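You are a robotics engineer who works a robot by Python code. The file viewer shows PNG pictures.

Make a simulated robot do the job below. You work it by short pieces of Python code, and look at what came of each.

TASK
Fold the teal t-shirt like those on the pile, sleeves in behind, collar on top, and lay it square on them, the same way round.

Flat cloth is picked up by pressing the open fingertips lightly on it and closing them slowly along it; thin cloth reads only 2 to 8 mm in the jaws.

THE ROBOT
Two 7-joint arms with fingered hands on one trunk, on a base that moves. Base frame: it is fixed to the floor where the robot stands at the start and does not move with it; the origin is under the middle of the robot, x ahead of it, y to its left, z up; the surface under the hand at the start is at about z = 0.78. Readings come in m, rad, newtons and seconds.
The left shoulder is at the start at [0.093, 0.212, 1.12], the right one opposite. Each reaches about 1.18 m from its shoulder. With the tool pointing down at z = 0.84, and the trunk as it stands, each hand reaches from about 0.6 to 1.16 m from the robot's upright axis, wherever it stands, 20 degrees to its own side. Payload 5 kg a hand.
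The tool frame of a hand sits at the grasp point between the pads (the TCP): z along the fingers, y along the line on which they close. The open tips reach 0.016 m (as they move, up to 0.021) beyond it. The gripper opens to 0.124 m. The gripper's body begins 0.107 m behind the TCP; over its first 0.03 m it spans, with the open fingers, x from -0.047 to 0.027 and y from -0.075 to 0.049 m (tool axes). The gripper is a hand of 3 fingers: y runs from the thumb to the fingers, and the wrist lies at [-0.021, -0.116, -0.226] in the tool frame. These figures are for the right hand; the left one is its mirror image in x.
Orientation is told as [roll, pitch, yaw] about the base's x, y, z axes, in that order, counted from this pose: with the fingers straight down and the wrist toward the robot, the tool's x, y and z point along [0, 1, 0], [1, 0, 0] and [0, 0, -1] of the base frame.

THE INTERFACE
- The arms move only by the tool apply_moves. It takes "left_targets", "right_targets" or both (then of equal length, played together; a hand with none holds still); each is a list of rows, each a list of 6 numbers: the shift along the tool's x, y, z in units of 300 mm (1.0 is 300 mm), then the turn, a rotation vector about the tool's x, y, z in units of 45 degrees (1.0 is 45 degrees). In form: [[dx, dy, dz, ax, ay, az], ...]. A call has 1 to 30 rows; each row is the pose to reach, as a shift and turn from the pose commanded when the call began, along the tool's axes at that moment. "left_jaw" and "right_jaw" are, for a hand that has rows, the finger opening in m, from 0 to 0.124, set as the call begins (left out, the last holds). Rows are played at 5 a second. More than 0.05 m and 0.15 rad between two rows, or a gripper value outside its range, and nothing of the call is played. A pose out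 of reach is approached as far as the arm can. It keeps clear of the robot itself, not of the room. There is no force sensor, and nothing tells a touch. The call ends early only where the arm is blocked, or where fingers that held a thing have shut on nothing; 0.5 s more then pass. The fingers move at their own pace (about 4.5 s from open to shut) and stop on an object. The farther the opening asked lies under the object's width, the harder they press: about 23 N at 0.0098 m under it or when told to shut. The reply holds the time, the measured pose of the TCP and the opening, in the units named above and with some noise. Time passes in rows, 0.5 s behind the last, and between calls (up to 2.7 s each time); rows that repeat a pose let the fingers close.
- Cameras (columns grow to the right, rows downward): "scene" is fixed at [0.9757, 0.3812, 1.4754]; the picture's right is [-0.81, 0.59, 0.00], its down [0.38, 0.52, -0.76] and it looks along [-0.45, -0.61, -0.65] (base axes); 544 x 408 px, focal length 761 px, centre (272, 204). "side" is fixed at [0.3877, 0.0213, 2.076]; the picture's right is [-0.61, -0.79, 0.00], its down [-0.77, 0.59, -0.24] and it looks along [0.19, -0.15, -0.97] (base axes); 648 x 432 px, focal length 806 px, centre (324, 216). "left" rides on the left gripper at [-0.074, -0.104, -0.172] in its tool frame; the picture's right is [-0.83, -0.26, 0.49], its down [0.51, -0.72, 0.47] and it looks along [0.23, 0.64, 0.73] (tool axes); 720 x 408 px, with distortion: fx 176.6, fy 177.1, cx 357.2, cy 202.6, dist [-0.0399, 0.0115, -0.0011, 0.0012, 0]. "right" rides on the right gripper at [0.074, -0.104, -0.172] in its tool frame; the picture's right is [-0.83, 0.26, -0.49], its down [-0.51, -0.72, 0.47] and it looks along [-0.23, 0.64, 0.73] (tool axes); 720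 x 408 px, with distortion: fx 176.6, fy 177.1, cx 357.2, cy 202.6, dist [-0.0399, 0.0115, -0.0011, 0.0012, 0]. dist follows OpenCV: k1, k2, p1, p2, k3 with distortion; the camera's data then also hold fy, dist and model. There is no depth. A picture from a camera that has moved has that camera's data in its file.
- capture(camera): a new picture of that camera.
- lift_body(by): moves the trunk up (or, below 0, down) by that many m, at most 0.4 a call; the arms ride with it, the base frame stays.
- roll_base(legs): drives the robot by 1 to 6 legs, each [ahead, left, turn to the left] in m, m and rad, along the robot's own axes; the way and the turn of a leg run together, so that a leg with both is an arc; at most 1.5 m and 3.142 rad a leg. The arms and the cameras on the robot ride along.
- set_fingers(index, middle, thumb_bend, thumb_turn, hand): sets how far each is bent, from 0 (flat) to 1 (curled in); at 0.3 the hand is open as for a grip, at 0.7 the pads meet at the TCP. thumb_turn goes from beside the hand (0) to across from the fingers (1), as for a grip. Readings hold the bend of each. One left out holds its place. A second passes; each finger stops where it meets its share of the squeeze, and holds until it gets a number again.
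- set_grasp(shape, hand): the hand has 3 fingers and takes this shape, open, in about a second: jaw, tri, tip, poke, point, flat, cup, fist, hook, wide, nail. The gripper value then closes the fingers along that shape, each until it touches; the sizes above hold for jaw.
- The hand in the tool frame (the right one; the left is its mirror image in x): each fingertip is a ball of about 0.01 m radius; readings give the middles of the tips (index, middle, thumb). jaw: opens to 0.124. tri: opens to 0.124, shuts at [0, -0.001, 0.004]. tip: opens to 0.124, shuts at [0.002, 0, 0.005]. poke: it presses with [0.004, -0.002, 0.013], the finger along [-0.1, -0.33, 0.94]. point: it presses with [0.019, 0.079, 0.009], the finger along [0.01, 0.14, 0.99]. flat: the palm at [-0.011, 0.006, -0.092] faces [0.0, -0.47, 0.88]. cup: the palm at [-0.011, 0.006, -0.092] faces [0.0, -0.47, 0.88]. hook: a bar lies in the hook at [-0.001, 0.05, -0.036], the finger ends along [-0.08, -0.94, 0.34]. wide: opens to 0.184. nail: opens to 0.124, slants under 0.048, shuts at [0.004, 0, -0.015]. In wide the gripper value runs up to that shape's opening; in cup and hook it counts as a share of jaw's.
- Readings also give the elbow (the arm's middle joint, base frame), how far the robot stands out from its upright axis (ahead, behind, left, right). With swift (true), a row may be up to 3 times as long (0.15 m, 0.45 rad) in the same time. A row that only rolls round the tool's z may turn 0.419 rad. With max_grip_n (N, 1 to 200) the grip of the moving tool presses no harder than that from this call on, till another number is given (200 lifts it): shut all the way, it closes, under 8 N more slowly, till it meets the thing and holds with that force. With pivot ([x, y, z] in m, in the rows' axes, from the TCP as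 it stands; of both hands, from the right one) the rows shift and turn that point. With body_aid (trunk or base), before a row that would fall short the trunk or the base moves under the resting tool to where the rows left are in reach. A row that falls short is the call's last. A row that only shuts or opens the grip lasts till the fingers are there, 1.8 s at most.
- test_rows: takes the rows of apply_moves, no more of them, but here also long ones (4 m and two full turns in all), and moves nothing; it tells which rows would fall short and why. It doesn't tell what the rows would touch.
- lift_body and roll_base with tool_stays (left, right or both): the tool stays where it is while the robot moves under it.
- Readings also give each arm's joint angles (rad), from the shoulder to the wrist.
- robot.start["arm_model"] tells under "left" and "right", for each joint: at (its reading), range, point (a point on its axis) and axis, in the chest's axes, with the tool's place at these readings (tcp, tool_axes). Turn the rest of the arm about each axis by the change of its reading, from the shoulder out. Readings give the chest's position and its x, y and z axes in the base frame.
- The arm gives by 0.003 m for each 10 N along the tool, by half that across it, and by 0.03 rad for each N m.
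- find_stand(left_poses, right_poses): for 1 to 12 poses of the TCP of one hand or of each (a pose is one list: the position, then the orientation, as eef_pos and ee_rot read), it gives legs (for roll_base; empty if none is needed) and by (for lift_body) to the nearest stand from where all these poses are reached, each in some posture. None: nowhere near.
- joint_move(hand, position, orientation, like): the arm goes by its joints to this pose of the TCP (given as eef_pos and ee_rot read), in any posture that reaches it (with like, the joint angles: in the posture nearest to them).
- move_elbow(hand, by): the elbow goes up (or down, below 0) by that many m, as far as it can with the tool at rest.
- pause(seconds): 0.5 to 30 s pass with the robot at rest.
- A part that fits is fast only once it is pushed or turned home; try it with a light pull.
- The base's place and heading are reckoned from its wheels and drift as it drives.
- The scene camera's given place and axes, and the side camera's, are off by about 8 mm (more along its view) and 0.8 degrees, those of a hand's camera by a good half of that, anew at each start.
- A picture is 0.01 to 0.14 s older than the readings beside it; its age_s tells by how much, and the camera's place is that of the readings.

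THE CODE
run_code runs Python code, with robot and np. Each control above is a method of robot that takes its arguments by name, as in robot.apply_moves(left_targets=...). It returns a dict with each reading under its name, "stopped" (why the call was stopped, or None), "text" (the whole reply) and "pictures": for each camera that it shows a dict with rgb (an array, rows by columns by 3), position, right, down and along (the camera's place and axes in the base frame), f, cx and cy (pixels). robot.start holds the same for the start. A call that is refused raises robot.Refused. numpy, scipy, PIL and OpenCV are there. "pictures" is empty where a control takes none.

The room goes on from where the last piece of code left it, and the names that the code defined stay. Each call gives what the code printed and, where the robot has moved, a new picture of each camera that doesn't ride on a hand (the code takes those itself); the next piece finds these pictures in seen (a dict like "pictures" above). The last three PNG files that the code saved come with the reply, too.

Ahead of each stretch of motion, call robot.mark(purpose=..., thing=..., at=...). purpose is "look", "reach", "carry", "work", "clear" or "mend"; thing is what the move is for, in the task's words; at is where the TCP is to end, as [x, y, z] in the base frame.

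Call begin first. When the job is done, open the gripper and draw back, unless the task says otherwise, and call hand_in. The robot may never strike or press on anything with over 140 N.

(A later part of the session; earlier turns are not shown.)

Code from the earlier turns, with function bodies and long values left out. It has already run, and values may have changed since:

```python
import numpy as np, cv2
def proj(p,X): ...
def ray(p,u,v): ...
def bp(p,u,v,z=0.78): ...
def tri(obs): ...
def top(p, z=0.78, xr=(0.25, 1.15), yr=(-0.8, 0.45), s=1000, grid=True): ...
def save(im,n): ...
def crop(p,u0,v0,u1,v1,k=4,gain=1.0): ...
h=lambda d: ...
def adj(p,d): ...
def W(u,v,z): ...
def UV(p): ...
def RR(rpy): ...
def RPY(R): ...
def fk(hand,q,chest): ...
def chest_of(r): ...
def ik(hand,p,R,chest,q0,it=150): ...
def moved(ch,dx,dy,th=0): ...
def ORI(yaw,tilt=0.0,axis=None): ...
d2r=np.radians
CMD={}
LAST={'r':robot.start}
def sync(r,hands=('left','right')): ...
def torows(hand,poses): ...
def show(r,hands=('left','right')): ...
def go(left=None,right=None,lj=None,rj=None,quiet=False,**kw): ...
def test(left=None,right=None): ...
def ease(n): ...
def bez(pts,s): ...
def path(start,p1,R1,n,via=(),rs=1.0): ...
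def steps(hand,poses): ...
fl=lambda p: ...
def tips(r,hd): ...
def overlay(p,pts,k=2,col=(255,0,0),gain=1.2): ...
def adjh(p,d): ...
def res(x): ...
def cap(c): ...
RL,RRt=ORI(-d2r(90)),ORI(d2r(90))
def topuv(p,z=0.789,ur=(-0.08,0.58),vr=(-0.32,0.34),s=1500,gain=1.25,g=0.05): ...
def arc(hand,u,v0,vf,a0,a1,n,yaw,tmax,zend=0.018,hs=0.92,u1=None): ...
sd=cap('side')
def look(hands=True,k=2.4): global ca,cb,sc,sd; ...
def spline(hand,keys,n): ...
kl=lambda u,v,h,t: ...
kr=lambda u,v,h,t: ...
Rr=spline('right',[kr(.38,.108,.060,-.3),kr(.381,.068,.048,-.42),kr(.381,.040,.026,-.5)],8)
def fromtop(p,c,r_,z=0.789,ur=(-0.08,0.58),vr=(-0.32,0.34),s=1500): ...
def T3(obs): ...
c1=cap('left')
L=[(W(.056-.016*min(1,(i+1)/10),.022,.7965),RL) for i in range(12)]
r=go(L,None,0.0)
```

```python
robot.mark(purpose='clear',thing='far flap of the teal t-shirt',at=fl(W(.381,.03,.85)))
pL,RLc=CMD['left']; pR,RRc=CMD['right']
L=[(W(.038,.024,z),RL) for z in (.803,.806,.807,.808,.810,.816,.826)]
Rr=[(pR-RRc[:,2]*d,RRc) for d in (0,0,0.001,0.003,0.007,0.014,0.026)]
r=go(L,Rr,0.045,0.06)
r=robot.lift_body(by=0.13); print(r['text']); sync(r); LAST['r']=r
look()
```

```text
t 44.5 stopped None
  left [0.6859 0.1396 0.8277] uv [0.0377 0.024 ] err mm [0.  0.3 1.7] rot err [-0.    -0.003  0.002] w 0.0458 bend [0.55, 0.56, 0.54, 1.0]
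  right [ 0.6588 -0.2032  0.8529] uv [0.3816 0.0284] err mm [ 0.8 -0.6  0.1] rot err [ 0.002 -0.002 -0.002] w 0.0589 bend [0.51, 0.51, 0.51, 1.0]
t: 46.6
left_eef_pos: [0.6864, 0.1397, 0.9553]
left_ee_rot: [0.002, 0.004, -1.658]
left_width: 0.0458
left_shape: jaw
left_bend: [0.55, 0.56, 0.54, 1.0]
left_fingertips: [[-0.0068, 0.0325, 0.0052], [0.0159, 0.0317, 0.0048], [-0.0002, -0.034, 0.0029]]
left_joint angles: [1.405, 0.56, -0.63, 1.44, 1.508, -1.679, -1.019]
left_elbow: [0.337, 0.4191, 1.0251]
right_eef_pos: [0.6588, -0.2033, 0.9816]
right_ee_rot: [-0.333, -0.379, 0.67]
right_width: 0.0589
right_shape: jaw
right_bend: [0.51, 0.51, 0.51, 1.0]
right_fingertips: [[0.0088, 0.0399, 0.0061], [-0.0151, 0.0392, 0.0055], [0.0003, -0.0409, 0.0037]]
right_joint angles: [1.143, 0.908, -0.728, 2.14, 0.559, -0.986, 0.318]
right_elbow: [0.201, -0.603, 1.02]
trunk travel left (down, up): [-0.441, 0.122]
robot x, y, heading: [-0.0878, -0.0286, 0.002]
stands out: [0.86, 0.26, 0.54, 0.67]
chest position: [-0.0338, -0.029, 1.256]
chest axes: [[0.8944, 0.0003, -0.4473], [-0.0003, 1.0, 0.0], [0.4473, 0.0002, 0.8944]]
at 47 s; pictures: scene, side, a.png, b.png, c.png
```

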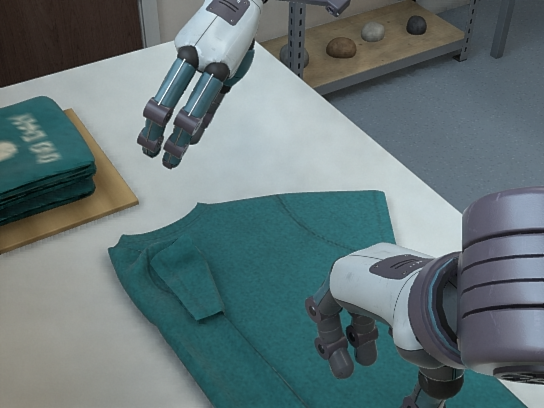

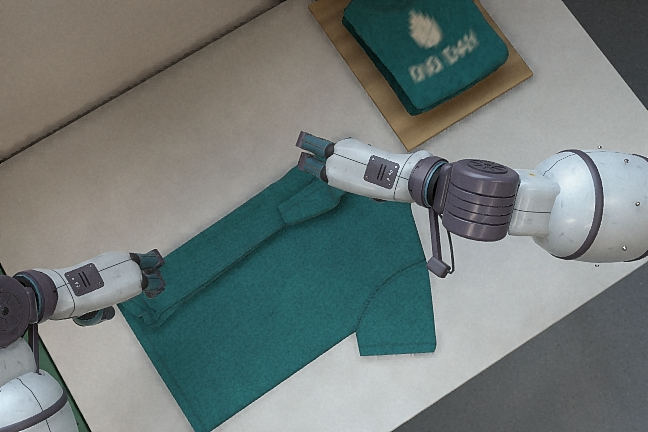

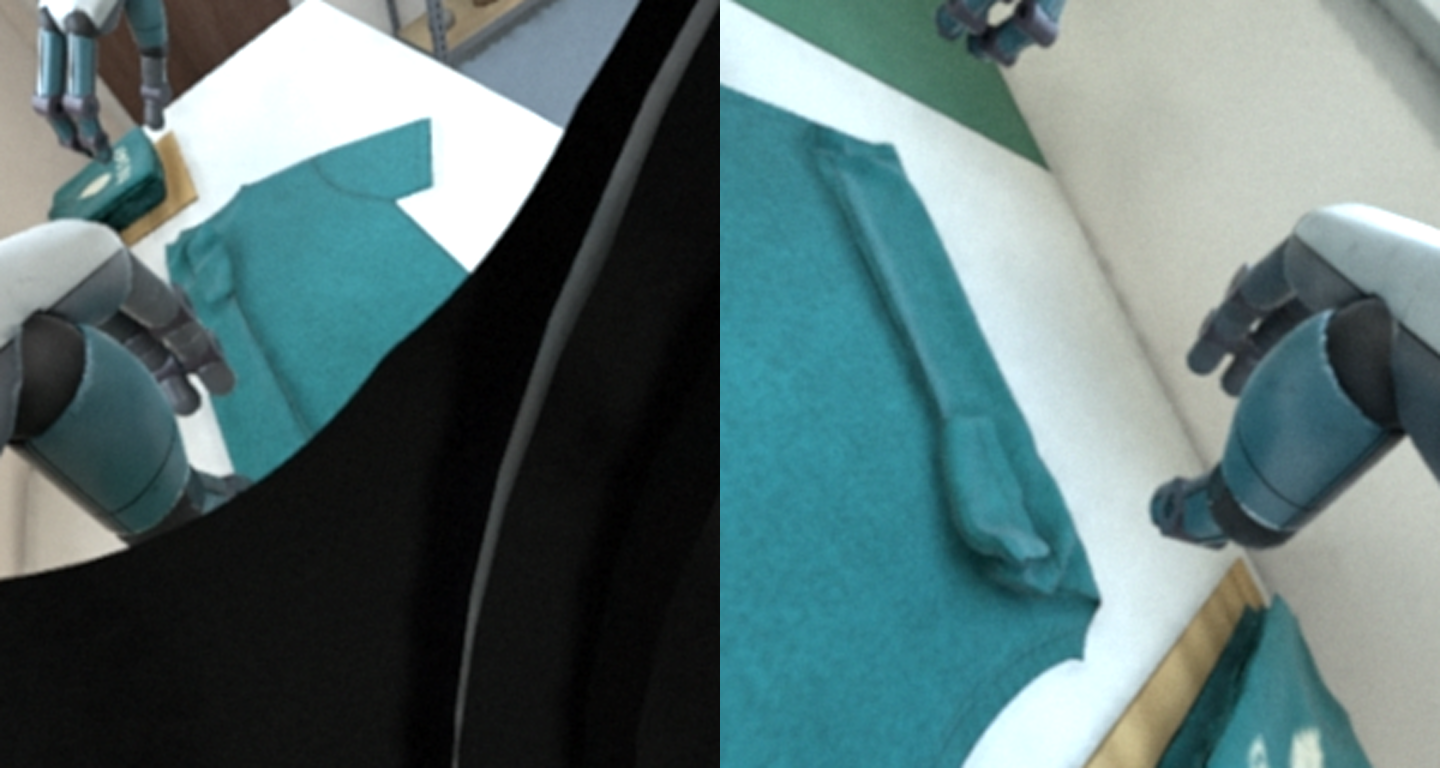

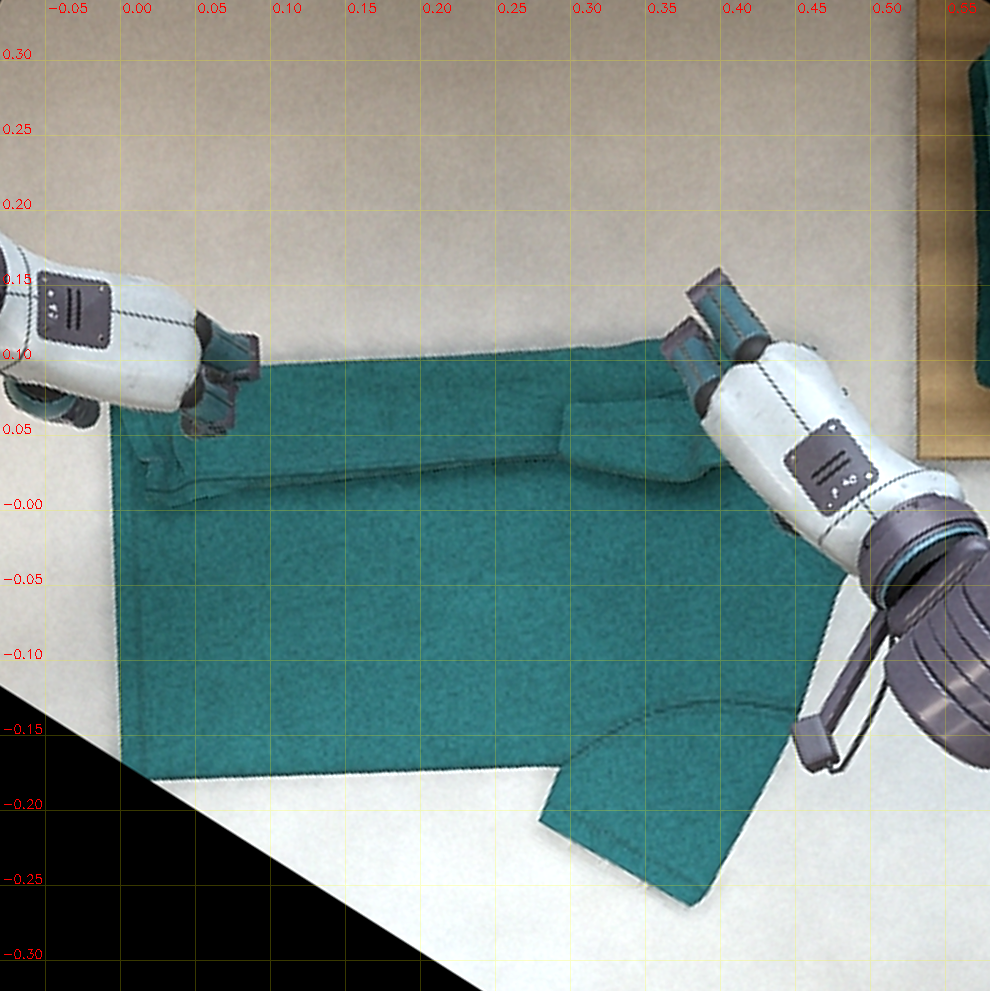

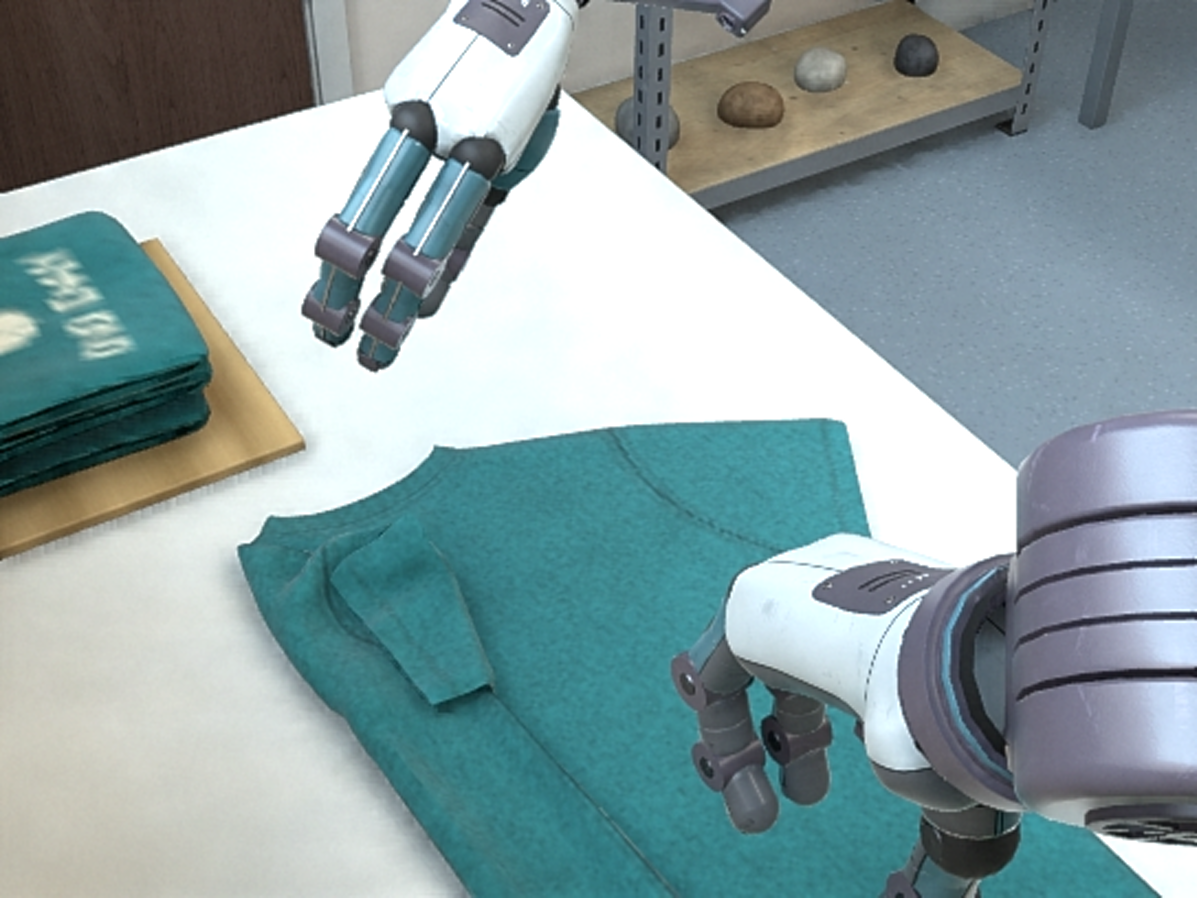

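```python
C1=chest_of(r)
def chk(hand,PP,ch,q=None):
    q=LAST['r'][hand+'_joint angles'] if q is None else q
    for p,R in PP:
        q1,ep,er,mg,pts=ik(hand,p,R,ch,q)
        if ep<0.02:q=q1
        print(' ',hand,np.round(p,2),q1.round(2),round(ep,3),round(er,3),'mg',round(mg,2),'elb',pts[3].round(2),'wr',pts[5].round(2))
for dx in (0,-0.06,-0.1):
    print(dx)
    chk('right',[(W(.38,-.2,.803),ORI(d2r(y))) for y in (40,20,0,-15,-28)]+[(W(.38,.02,.83),ORI(d2r(-10),.5))],moved(C1,dx,0))
    chk('left',[(W(.05,-.16,.795),RL),(W(.05,-.03,.815),ORI(-d2r(90),.4)),(W(.05,-.03,.815),ORI(-d2r(90),.65))],moved(C1,dx,0))
```

```text
0
  right [ 0.43 -0.18  0.8 ] [ 0.84  1.02 -0.82  2.34  0.65 -1.1   0.51] 0.0 0.0 mg 0.17 elb [ 0.11 -0.64  1.  ] wr [ 0.35 -0.26  1.03]
  right [ 0.43 -0.18  0.8 ] [ 0.85  0.97 -0.87  2.39  0.41 -1.31  0.91] 0.0 0.0 mg 0.12 elb [ 0.12 -0.62  0.98] wr [ 0.32 -0.23  1.03]
  right [ 0.43 -0.18  0.8 ] [ 0.98  0.92 -1.05  2.41  0.27 -1.57  1.31] 0.0 0.0 mg 0.11 elb [ 0.16 -0.6   0.98] wr [ 0.31 -0.19  1.03]
  right [ 0.43 -0.18  0.8 ] [ 1.27  0.9  -1.37  2.39  0.31 -1.74  1.71] 0.0 0.0 mg 0.12 elb [ 0.22 -0.59  1.03] wr [ 0.32 -0.16  1.03]
  right [ 0.43 -0.18  0.8 ] [ 1.64  0.83 -1.76  2.36  0.5  -1.8   2.15] 0.0 0.0 mg 0.15 elb [ 0.3  -0.57  1.11] wr [ 0.32 -0.14  1.03]
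  right [ 0.65 -0.2   0.83] [ 1.83  0.71 -1.62  1.6   1.23 -1.41  1.18] 0.0 0.0 mg 0.59 elb [ 0.36 -0.52  1.17] wr [ 0.66 -0.2   1.08]
  left [0.5  0.14 0.8 ] [ 1.08  0.89 -0.83  1.89  1.55 -1.27 -0.96] 0.0 0.0 mg 0.63 elb [0.19 0.54 1.  ] wr [0.53 0.26 1.02]
  left [0.63 0.13 0.82] [ 1.57  0.62 -1.25  1.2   1.95 -1.52 -1.05] 0.0 0.0 mg 0.49 elb [0.35 0.43 1.07] wr [0.75 0.24 1.01]
  left [0.63 0.13 0.82] [ 1.63  0.5  -1.36  0.93  2.1  -1.69 -1.05] 0.0 0.0 mg 0.31 elb [0.39 0.38 1.08] wr [0.79 0.23 0.98]
-0.06
  right [ 0.43 -0.18  0.8 ] [ 0.94  0.96 -0.83  2.21  0.73 -1.1   0.43] 0.0 0.0 mg 0.3 elb [ 0.08 -0.62  0.99] wr [ 0.35 -0.26  1.03]
  right [ 0.43 -0.18  0.8 ] [ 0.95  0.92 -0.88  2.27  0.48 -1.28  0.85] 0.0 0.0 mg 0.25 elb [ 0.09 -0.6   0.98] wr [ 0.32 -0.23  1.03]
  right [ 0.43 -0.18  0.8 ] [ 1.08  0.89 -1.06  2.28  0.34 -1.51  1.27] 0.0 0.0 mg 0.23 elb [ 0.13 -0.59  0.99] wr [ 0.31 -0.19  1.03]
  right [ 0.43 -0.18  0.8 ] [ 1.35  0.87 -1.38  2.27  0.38 -1.66  1.67] 0.0 0.0 mg 0.24 elb [ 0.19 -0.58  1.04] wr [ 0.32 -0.16  1.03]
  right [ 0.43 -0.18  0.8 ] [ 1.66  0.81 -1.71  2.24  0.54 -1.73  2.06] 0.0 0.0 mg 0.27 elb [ 0.25 -0.56  1.11] wr [ 0.32 -0.14  1.03]
  right [ 0.65 -0.2   0.83] [ 1.82  0.62 -1.58  1.4   1.25 -1.41  1.06] 0.0 0.0 mg 0.6 elb [ 0.33 -0.49  1.16] wr [ 0.66 -0.2   1.08]
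  left [0.5  0.14 0.8 ] [ 1.19  0.82 -0.88  1.72  1.59 -1.3  -1.03] 0.0 0.0 mg 0.71 elb [0.17 0.51 1.  ] wr [0.53 0.26 1.02]
  left [0.63 0.13 0.82] [ 1.63  0.48 -1.27  0.91  1.96 -1.59 -1.18] 0.0 0.0 mg 0.42 elb [0.33 0.37 1.09] wr [0.75 0.24 1.01]
  left [0.63 0.13 0.82] [ 1.69  0.28 -1.36  0.47  2.05 -1.83 -1.24] 0.0 0.0 mg 0.18 elb [0.37 0.28 1.1 ] wr [0.79 0.23 0.98]
-0.1
  right [ 0.43 -0.18  0.8 ] [ 1.    0.91 -0.84  2.12  0.77 -1.1   0.37] 0.0 0.0 mg 0.39 elb [ 0.06 -0.6   0.99] wr [ 0.35 -0.26  1.03]
  right [ 0.43 -0.18  0.8 ] [ 1.01  0.88 -0.89  2.18  0.52 -1.26  0.81] 0.0 0.0 mg 0.34 elb [ 0.07 -0.59  0.98] wr [ 0.32 -0.23  1.03]
  right [ 0.43 -0.18  0.8 ] [ 1.13  0.86 -1.06  2.19  0.38 -1.48  1.23] 0.0 0.0 mg 0.32 elb [ 0.11 -0.58  0.99] wr [ 0.31 -0.19  1.03]
  right [ 0.43 -0.18  0.8 ] [ 1.38  0.85 -1.36  2.18  0.42 -1.61  1.62] 0.0 0.0 mg 0.33 elb [ 0.16 -0.58  1.04] wr [ 0.32 -0.16  1.03]
  right [ 0.43 -0.18  0.8 ] [ 1.66  0.8  -1.67  2.15  0.56 -1.69  2.  ] 0.0 0.0 mg 0.32 elb [ 0.22 -0.56  1.11] wr [ 0.32 -0.14  1.03]
  right [ 0.65 -0.2   0.83] [ 1.82  0.55 -1.55  1.25  1.25 -1.4   0.98] 0.0 0.0 mg 0.6 elb [ 0.3  -0.46  1.15] wr [ 0.66 -0.2   1.08]
  left [0.5  0.14 0.8 ] [ 1.26  0.77 -0.91  1.6   1.6  -1.31 -1.08] 0.0 0.0 mg 0.69 elb [0.16 0.49 1.01] wr [0.53 0.26 1.02]
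  left [0.63 0.13 0.82] [ 1.68  0.35 -1.27  0.63  1.94 -1.66 -1.3 ] 0.0 0.0 mg 0.35 elb [0.32 0.31 1.1 ] wr [0.75 0.24 1.01]
  left [0.63 0.13 0.82] [ 1.75  0.07 -1.24  0.03  1.86 -1.92 -1.45] 0.022 0.031 mg 0.0 elb [0.35 0.18 1.12] wr [0.77 0.23 1.  ]
at 47 s; pictures: none, as the robot has not moved
```

```python
robot.mark(purpose='reach',thing='near side of the teal t-shirt: hem corner and sleeve',at=fl(W(.384,-.208,.802)))
RS=ORI(d2r(-14))
L=path(CMD['left'],W(.044,-.159,.799),RL,13,via=[W(.044,-.159,.93)])
Rr=path(CMD['right'],W(.384,-.208,.809),RS,13,via=[W(.384,-.208,.95)],rs=0.85)
print(steps('left',L),steps('right',Rr)); test(L,Rr)
r=go(L,Rr,0.048,0.06); print(r['right_elbow'],r['left_elbow'])
def touch(hands,step=0.003,thr=0.0022,nmax=6):
    r=LAST['r']
    for _ in range(nmax):
        a={}
        for hd in hands:
            p,R=CMD[hd]
            if r[hd+'_eef_pos'][2]-p[2]<thr: a[hd]=[(p-[0,0,step],R)]
        if not a: break
        r=go(a.get('left'),a.get('right'))
        if r['stopped']:break
    return r
r=touch(['left','right'])
look()
```

```text
(np.float64(0.0252), 0.001) (np.float64(0.0321), 0.119)
every row is in reach
left fingertips at the last pose, as now bent (base frame): [[0.491, 0.119, 0.796], [0.515, 0.117, 0.796], [0.505, 0.184, 0.798]]
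right fingertips at the last pose, as now bent (base frame): [[0.464, -0.189, 0.805], [0.455, -0.212, 0.805], [0.385, -0.171, 0.806]]
t 49.7 stopped None
  left [0.5021 0.1501 0.8005] uv [ 0.0441 -0.16  ] err mm [-1.  -0.   1.5] rot err [-0.002 -0.002 -0.005] w 0.0461 bend [0.54, 0.54, 0.56, 1.0]
  right [ 0.4234 -0.1846  0.8093] uv [ 0.3846 -0.2077] err mm [ 0.2 -0.6  0.3] rot err [-0.006 -0.001  0.004] w 0.0589 bend [0.51, 0.51, 0.51, 1.0]
[0.1039, -0.5296, 0.8837] [0.171, 0.5038, 0.9439]
t 50.4 stopped None
  left [0.502  0.1502 0.7976] uv [ 0.044  -0.1601] err mm [-1.1  0.1  1.6] rot err [-0.002 -0.003 -0.005] w 0.0461 bend [0.54, 0.54, 0.56, 1.0]
  right [ 0.4238 -0.1848  0.8069] uv [ 0.3848 -0.2073] err mm [ 0.6 -0.8  0.9] rot err [-0.005 -0.002  0.004] w 0.0589 bend [0.51, 0.51, 0.51, 1.0]
t 50.9 stopped None
  left [0.5019 0.1502 0.7953] uv [ 0.044  -0.1602] err mm [-1.2  0.1  2.3] rot err [-0.002 -0.003 -0.005] w 0.0461 bend [0.54, 0.54, 0.56, 1.0]
  right [ 0.4239 -0.1848  0.804 ] uv [ 0.3847 -0.2072] err mm [ 0.7 -0.8  1. ] rot err [-0.005 -0.002  0.004] w 0.0589 bend [0.51, 0.51, 0.51, 1.0]
t 51.3 stopped None
  right [ 0.4239 -0.185   0.8009] uv [ 0.3849 -0.2072] err mm [ 0.7 -1.   0.9] rot err [-0.006 -0.001  0.004] w 0.0589 bend [0.51, 0.51, 0.51, 1.0]
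t 52.0 stopped None
  left [0.5018 0.1503 0.7938] uv [ 0.0439 -0.1603] err mm [-1.3  0.2  3.8] rot err [-0.    -0.005 -0.005] w 0.0461 bend [0.54, 0.54, 0.56, 1.0]
  right [ 0.4238 -0.1847  0.8003] uv [ 0.3847 -0.2073] err mm [ 0.6 -0.7  3.3] rot err [-0.005 -0.003  0.004] w 0.0595 bend [0.5, 0.51, 0.51, 1.0]
at 52 s; pictures: scene, side, a.png, b.png, c.png
```

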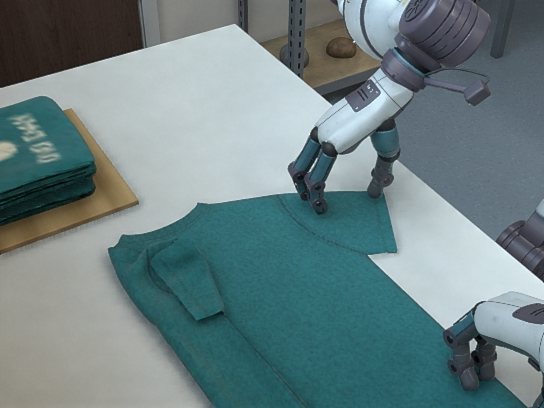

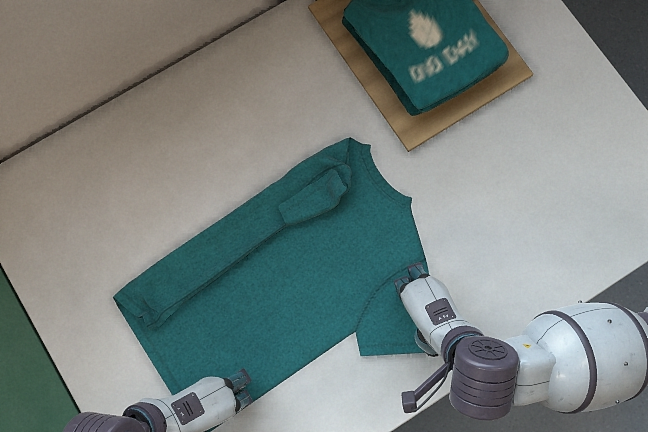

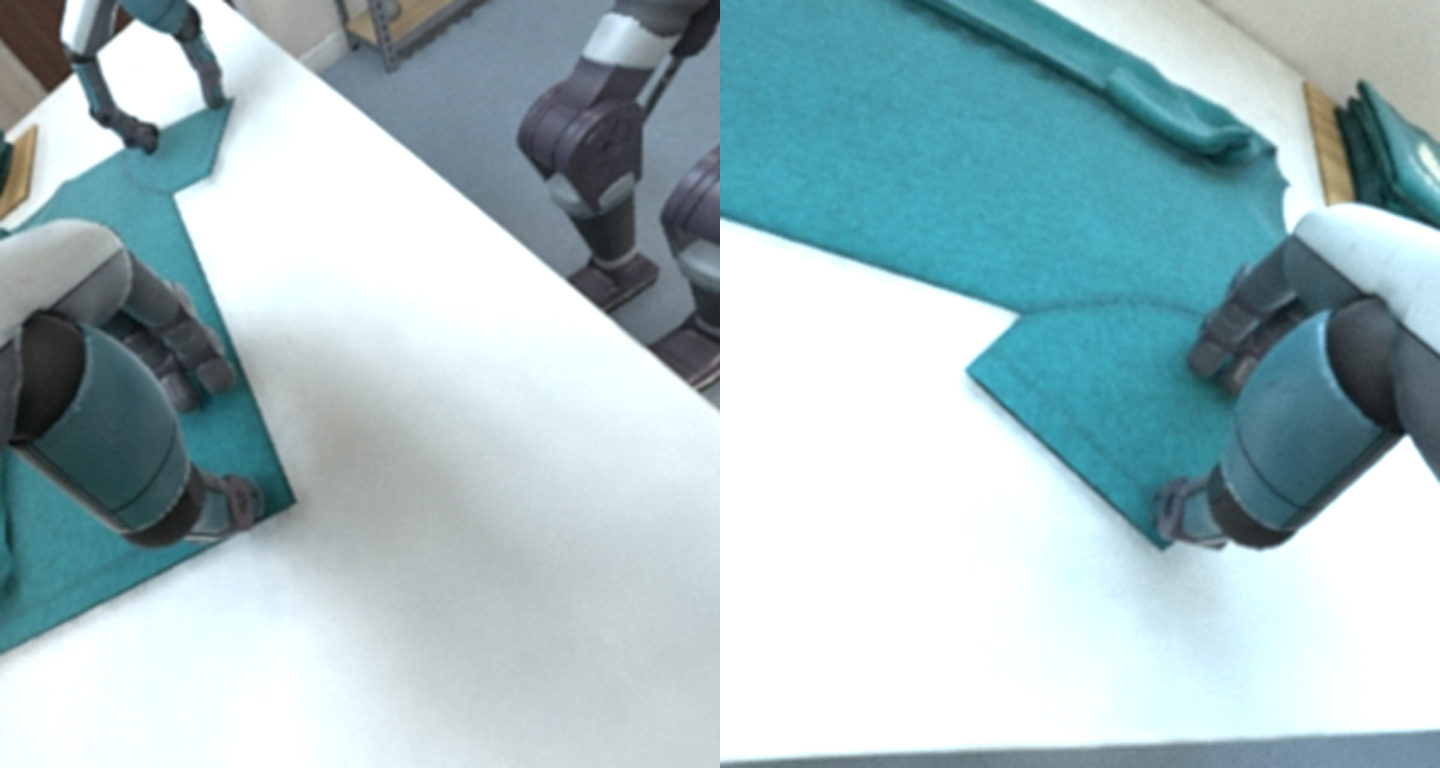

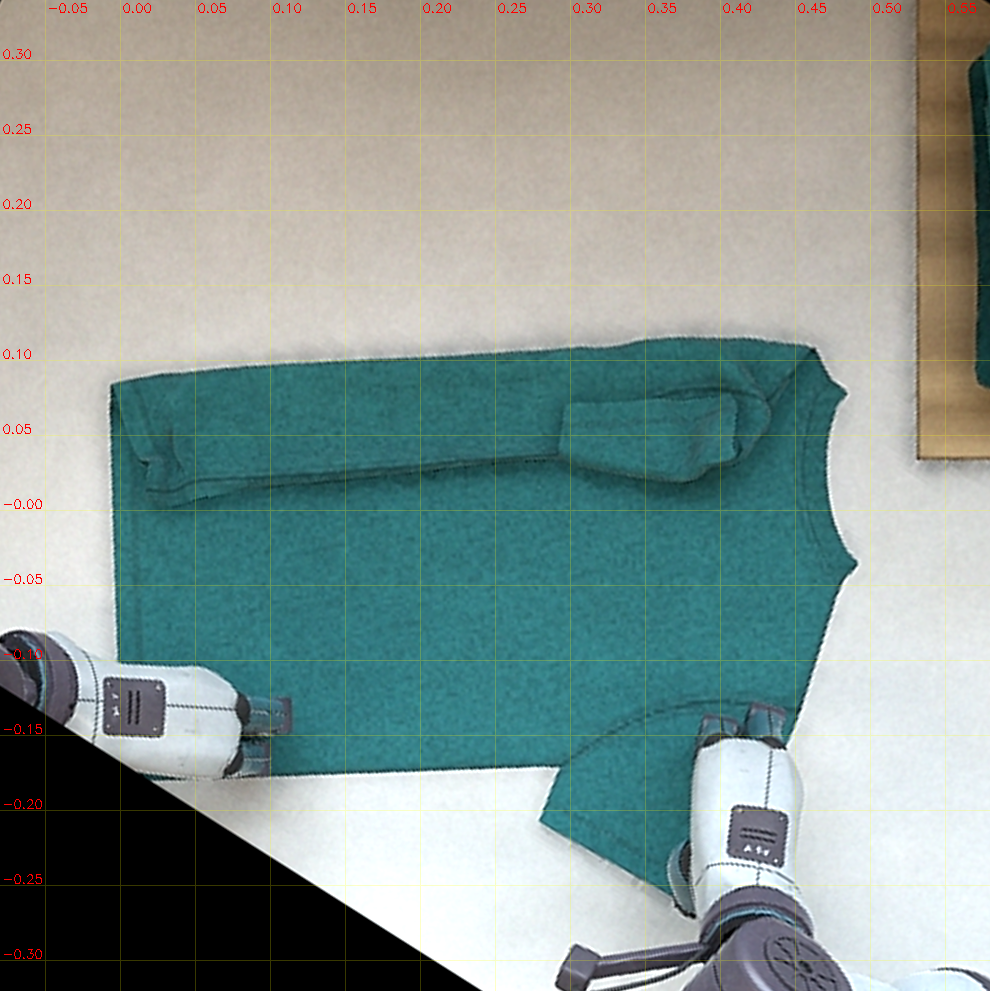

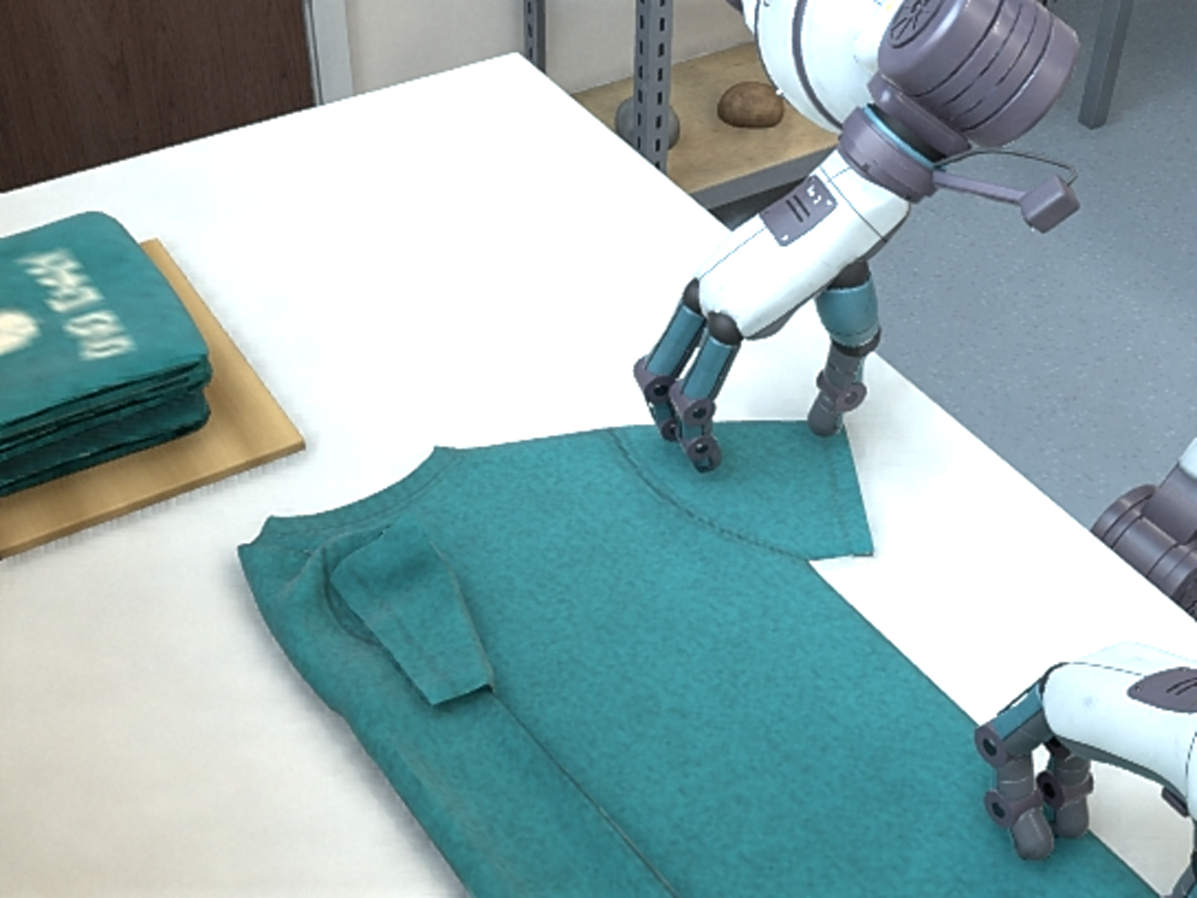

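```python
ZC={'left':0.795,'right':0.8005}
pL=CMD['left'][0]+[0,0,0.001]; pR=CMD['right'][0].copy()
L=[(pL+RL[:,1]*0.019*min(1,(i+1)/8.5),RL) for i in range(12)]
Rr=[(pR+RS[:,1]*0.026*min(1,(i+1)/10.5),RS) for i in range(12)]
r=go(L,Rr,0.0,0.0); print(r['left_fingertips'],r['right_fingertips'],r['right_elbow'])
look()
```

```text
t 54.8 stopped None
  left [0.4999 0.1322 0.7944] uv [ 0.0621 -0.1605] err mm [-1.4  1.   3.4] rot err [-0.    -0.005 -0.003] w 0.0 bend [0.68, 0.71, 0.7, 1.0]
  right [ 0.4472 -0.1929  0.8008] uv [ 0.3907 -0.1832] err mm [-0.5 -0.3  3.8] rot err [-0.004 -0.001  0.006] w 0.0 bend [0.7, 0.71, 0.69, 1.0]
[[-0.0105, 0.0049, 0.0054], [0.0148, 0.0033, 0.0034], [0.0009, -0.0117, 0.0046]] [[0.0077, 0.0043, 0.0053], [-0.0156, 0.0027, 0.0038], [0.0001, -0.0156, 0.0046]] [0.1099, -0.533, 0.8882]
at 55 s; pictures: scene, side, a.png, b.png, c.png
```

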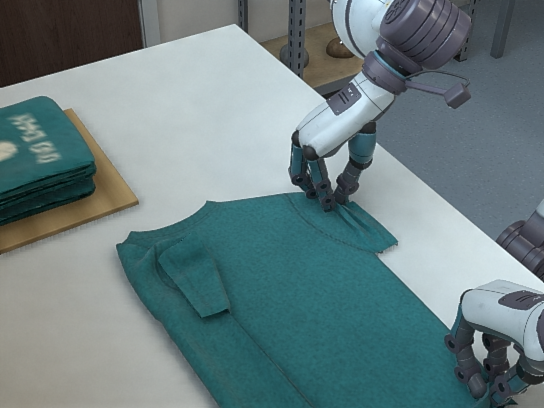

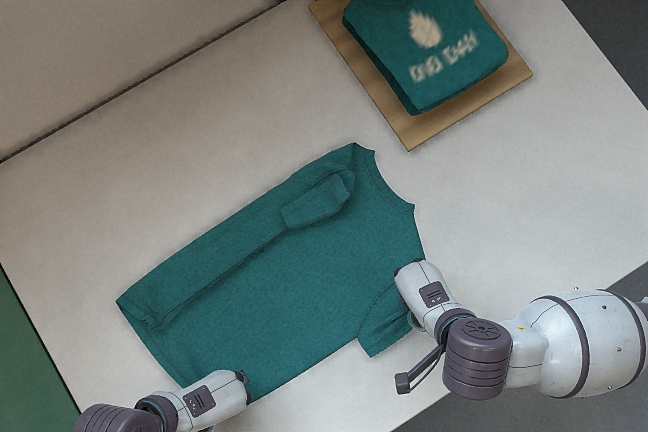

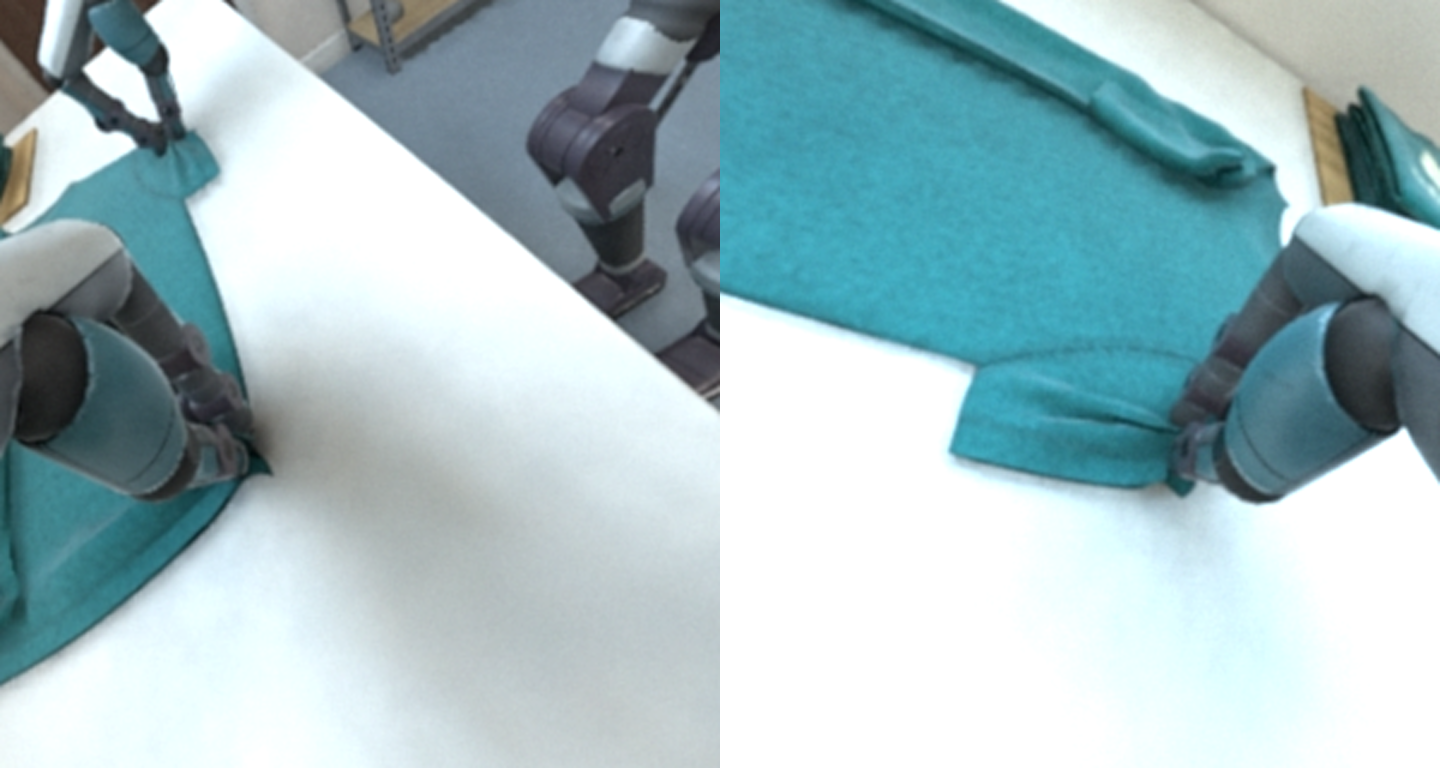

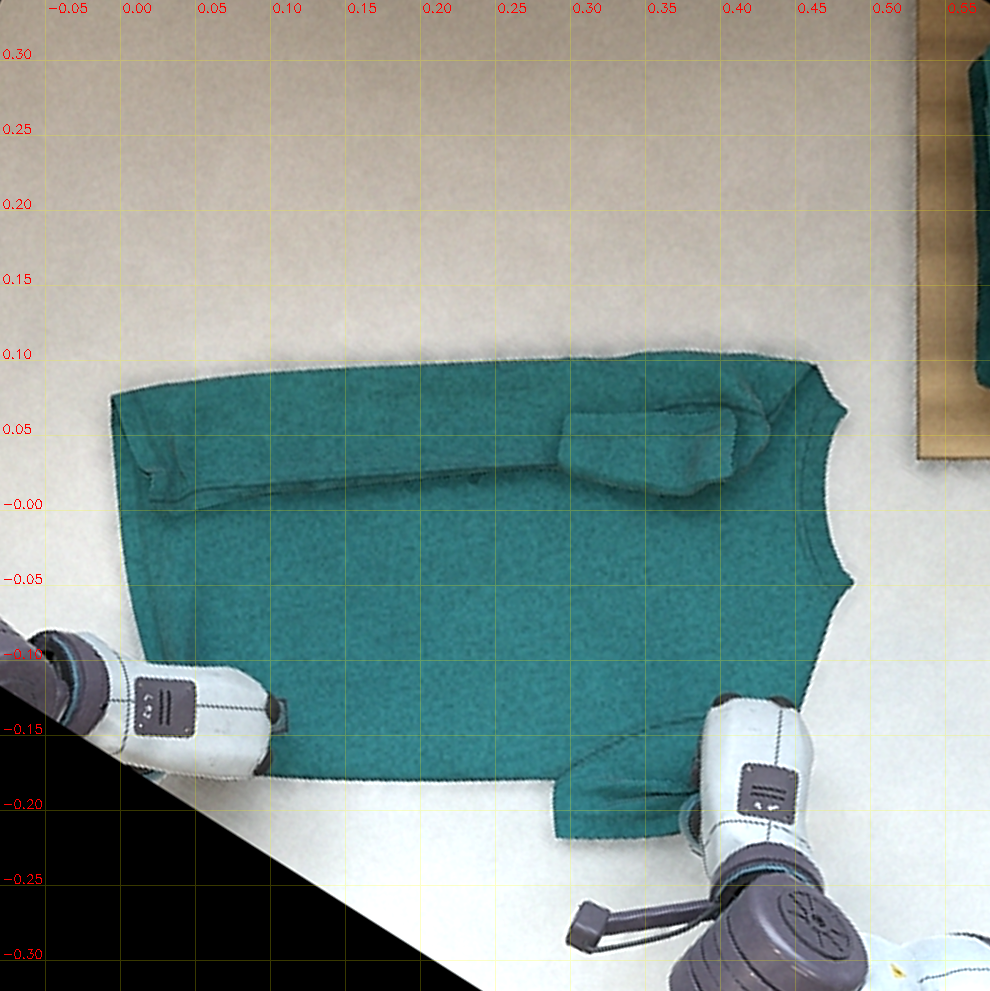

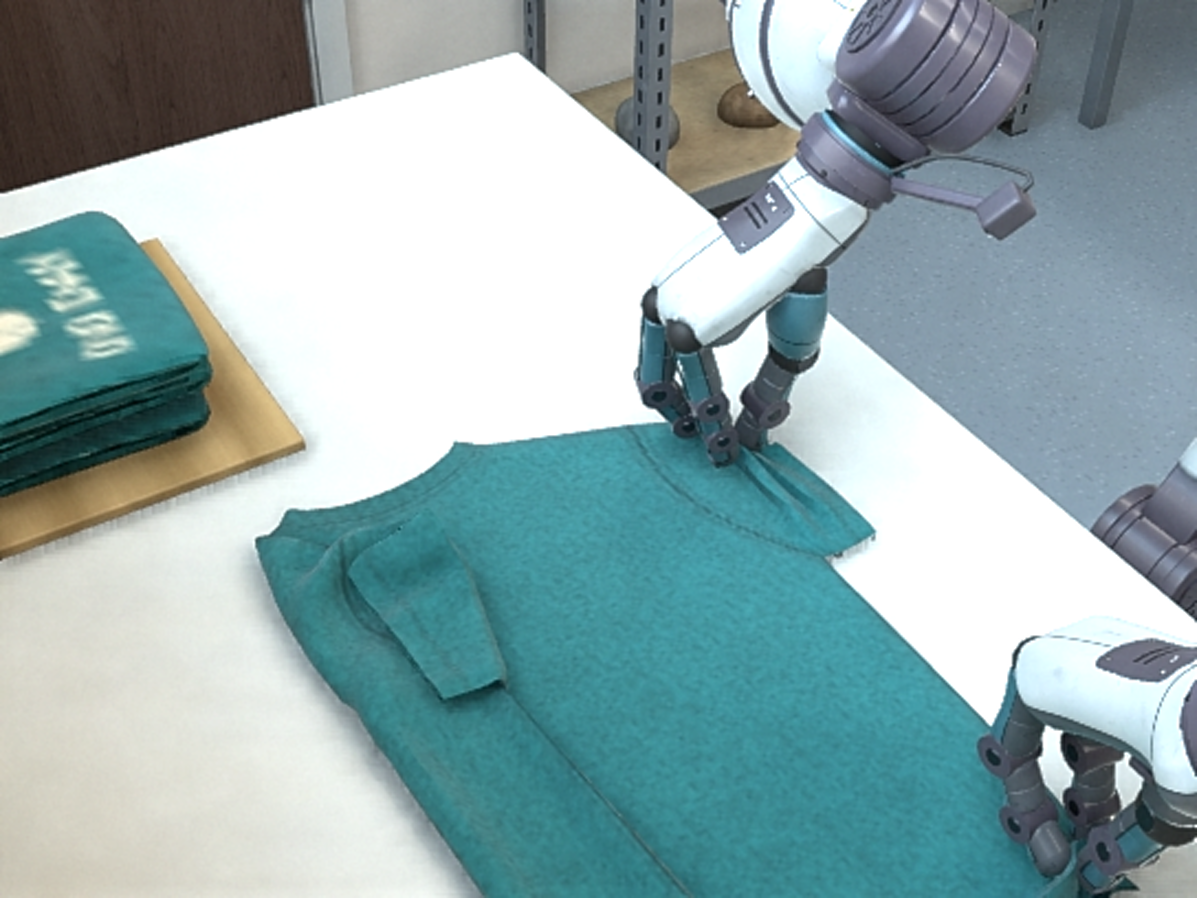

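```python
robot.mark(purpose='work',thing='fold the near side and sleeve of the teal t-shirt in',at=fl(W(.388,-.002,.832)))
r=robot.move_elbow(hand='right',by=0.12); print(r['stopped'],r['right_elbow'],r['right_eef_pos']); sync(r,['right'])
def arc2(hand,u0,u1,v0,v1,hh,hend,yaw,tmax,a0,a1,n):
    out=[]
    for k in range(1,n+1):
        a=a0+(a1-a0)*k/n; f=a/np.pi
        out.append((W(u0+(u1-u0)*f,(v0+v1)/2+(v0-v1)/2*np.cos(a),ZC[hand]+hh*np.sin(a)+hend*f**2),ORI(yaw,tmax*f)))
    return out
aL=lambda a0,a1,n:arc2('left',.062,.054,-.160,-.042,.042,.02,-d2r(90),.55,a0,a1,n)
aR=lambda a0,a1,n:arc2('right',.391,.388,-.183,-.002,.066,.032,d2r(-14),.55,a0,a1,n)
test(aL(0,np.pi,18),aR(0,np.pi,18))
r=go(aL(0,d2r(100),10),aR(0,d2r(100),10)); print(r['right_elbow'],r['left_elbow'],r['left_fingertips'],r['right_fingertips'])
look()
```

```text
None [0.1978, -0.5961, 1.0079] [0.4473, -0.193, 0.8009]
every row is in reach
left fingertips at the last pose, as now bent (base frame): [[0.605, 0.125, 0.817], [0.628, 0.124, 0.805], [0.617, 0.141, 0.812]]
right fingertips at the last pose, as now bent (base frame): [[0.631, -0.202, 0.822], [0.624, -0.224, 0.826], [0.615, -0.204, 0.833]]
t 59.2 stopped None
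  left [0.5685 0.1299 0.8441] uv [ 0.0581 -0.092 ] err mm [-1.3 -0.5  1.6] rot err [-0.005 -0.002 -0.005] w 0.0 bend [0.69, 0.71, 0.7, 1.0]
  right [ 0.5542 -0.2025  0.8723] uv [ 0.3904 -0.0758] err mm [ 0.9 -1.2 -3.1] rot err [ 0.004  0.003 -0.003] w 0.0 bend [0.7, 0.72, 0.69, 1.0]
[0.279, -0.5609, 1.045] [0.2789, 0.433, 0.9629] [[-0.0105, 0.0049, 0.0054], [0.0148, 0.0033, 0.0034], [0.0009, -0.0117, 0.0046]] [[0.0069, 0.0037, 0.0054], [-0.0154, 0.0024, 0.0041], [-0.0014, -0.0145, 0.0037]]
at 59 s; pictures: scene, side, a.png, b.png, c.png
```

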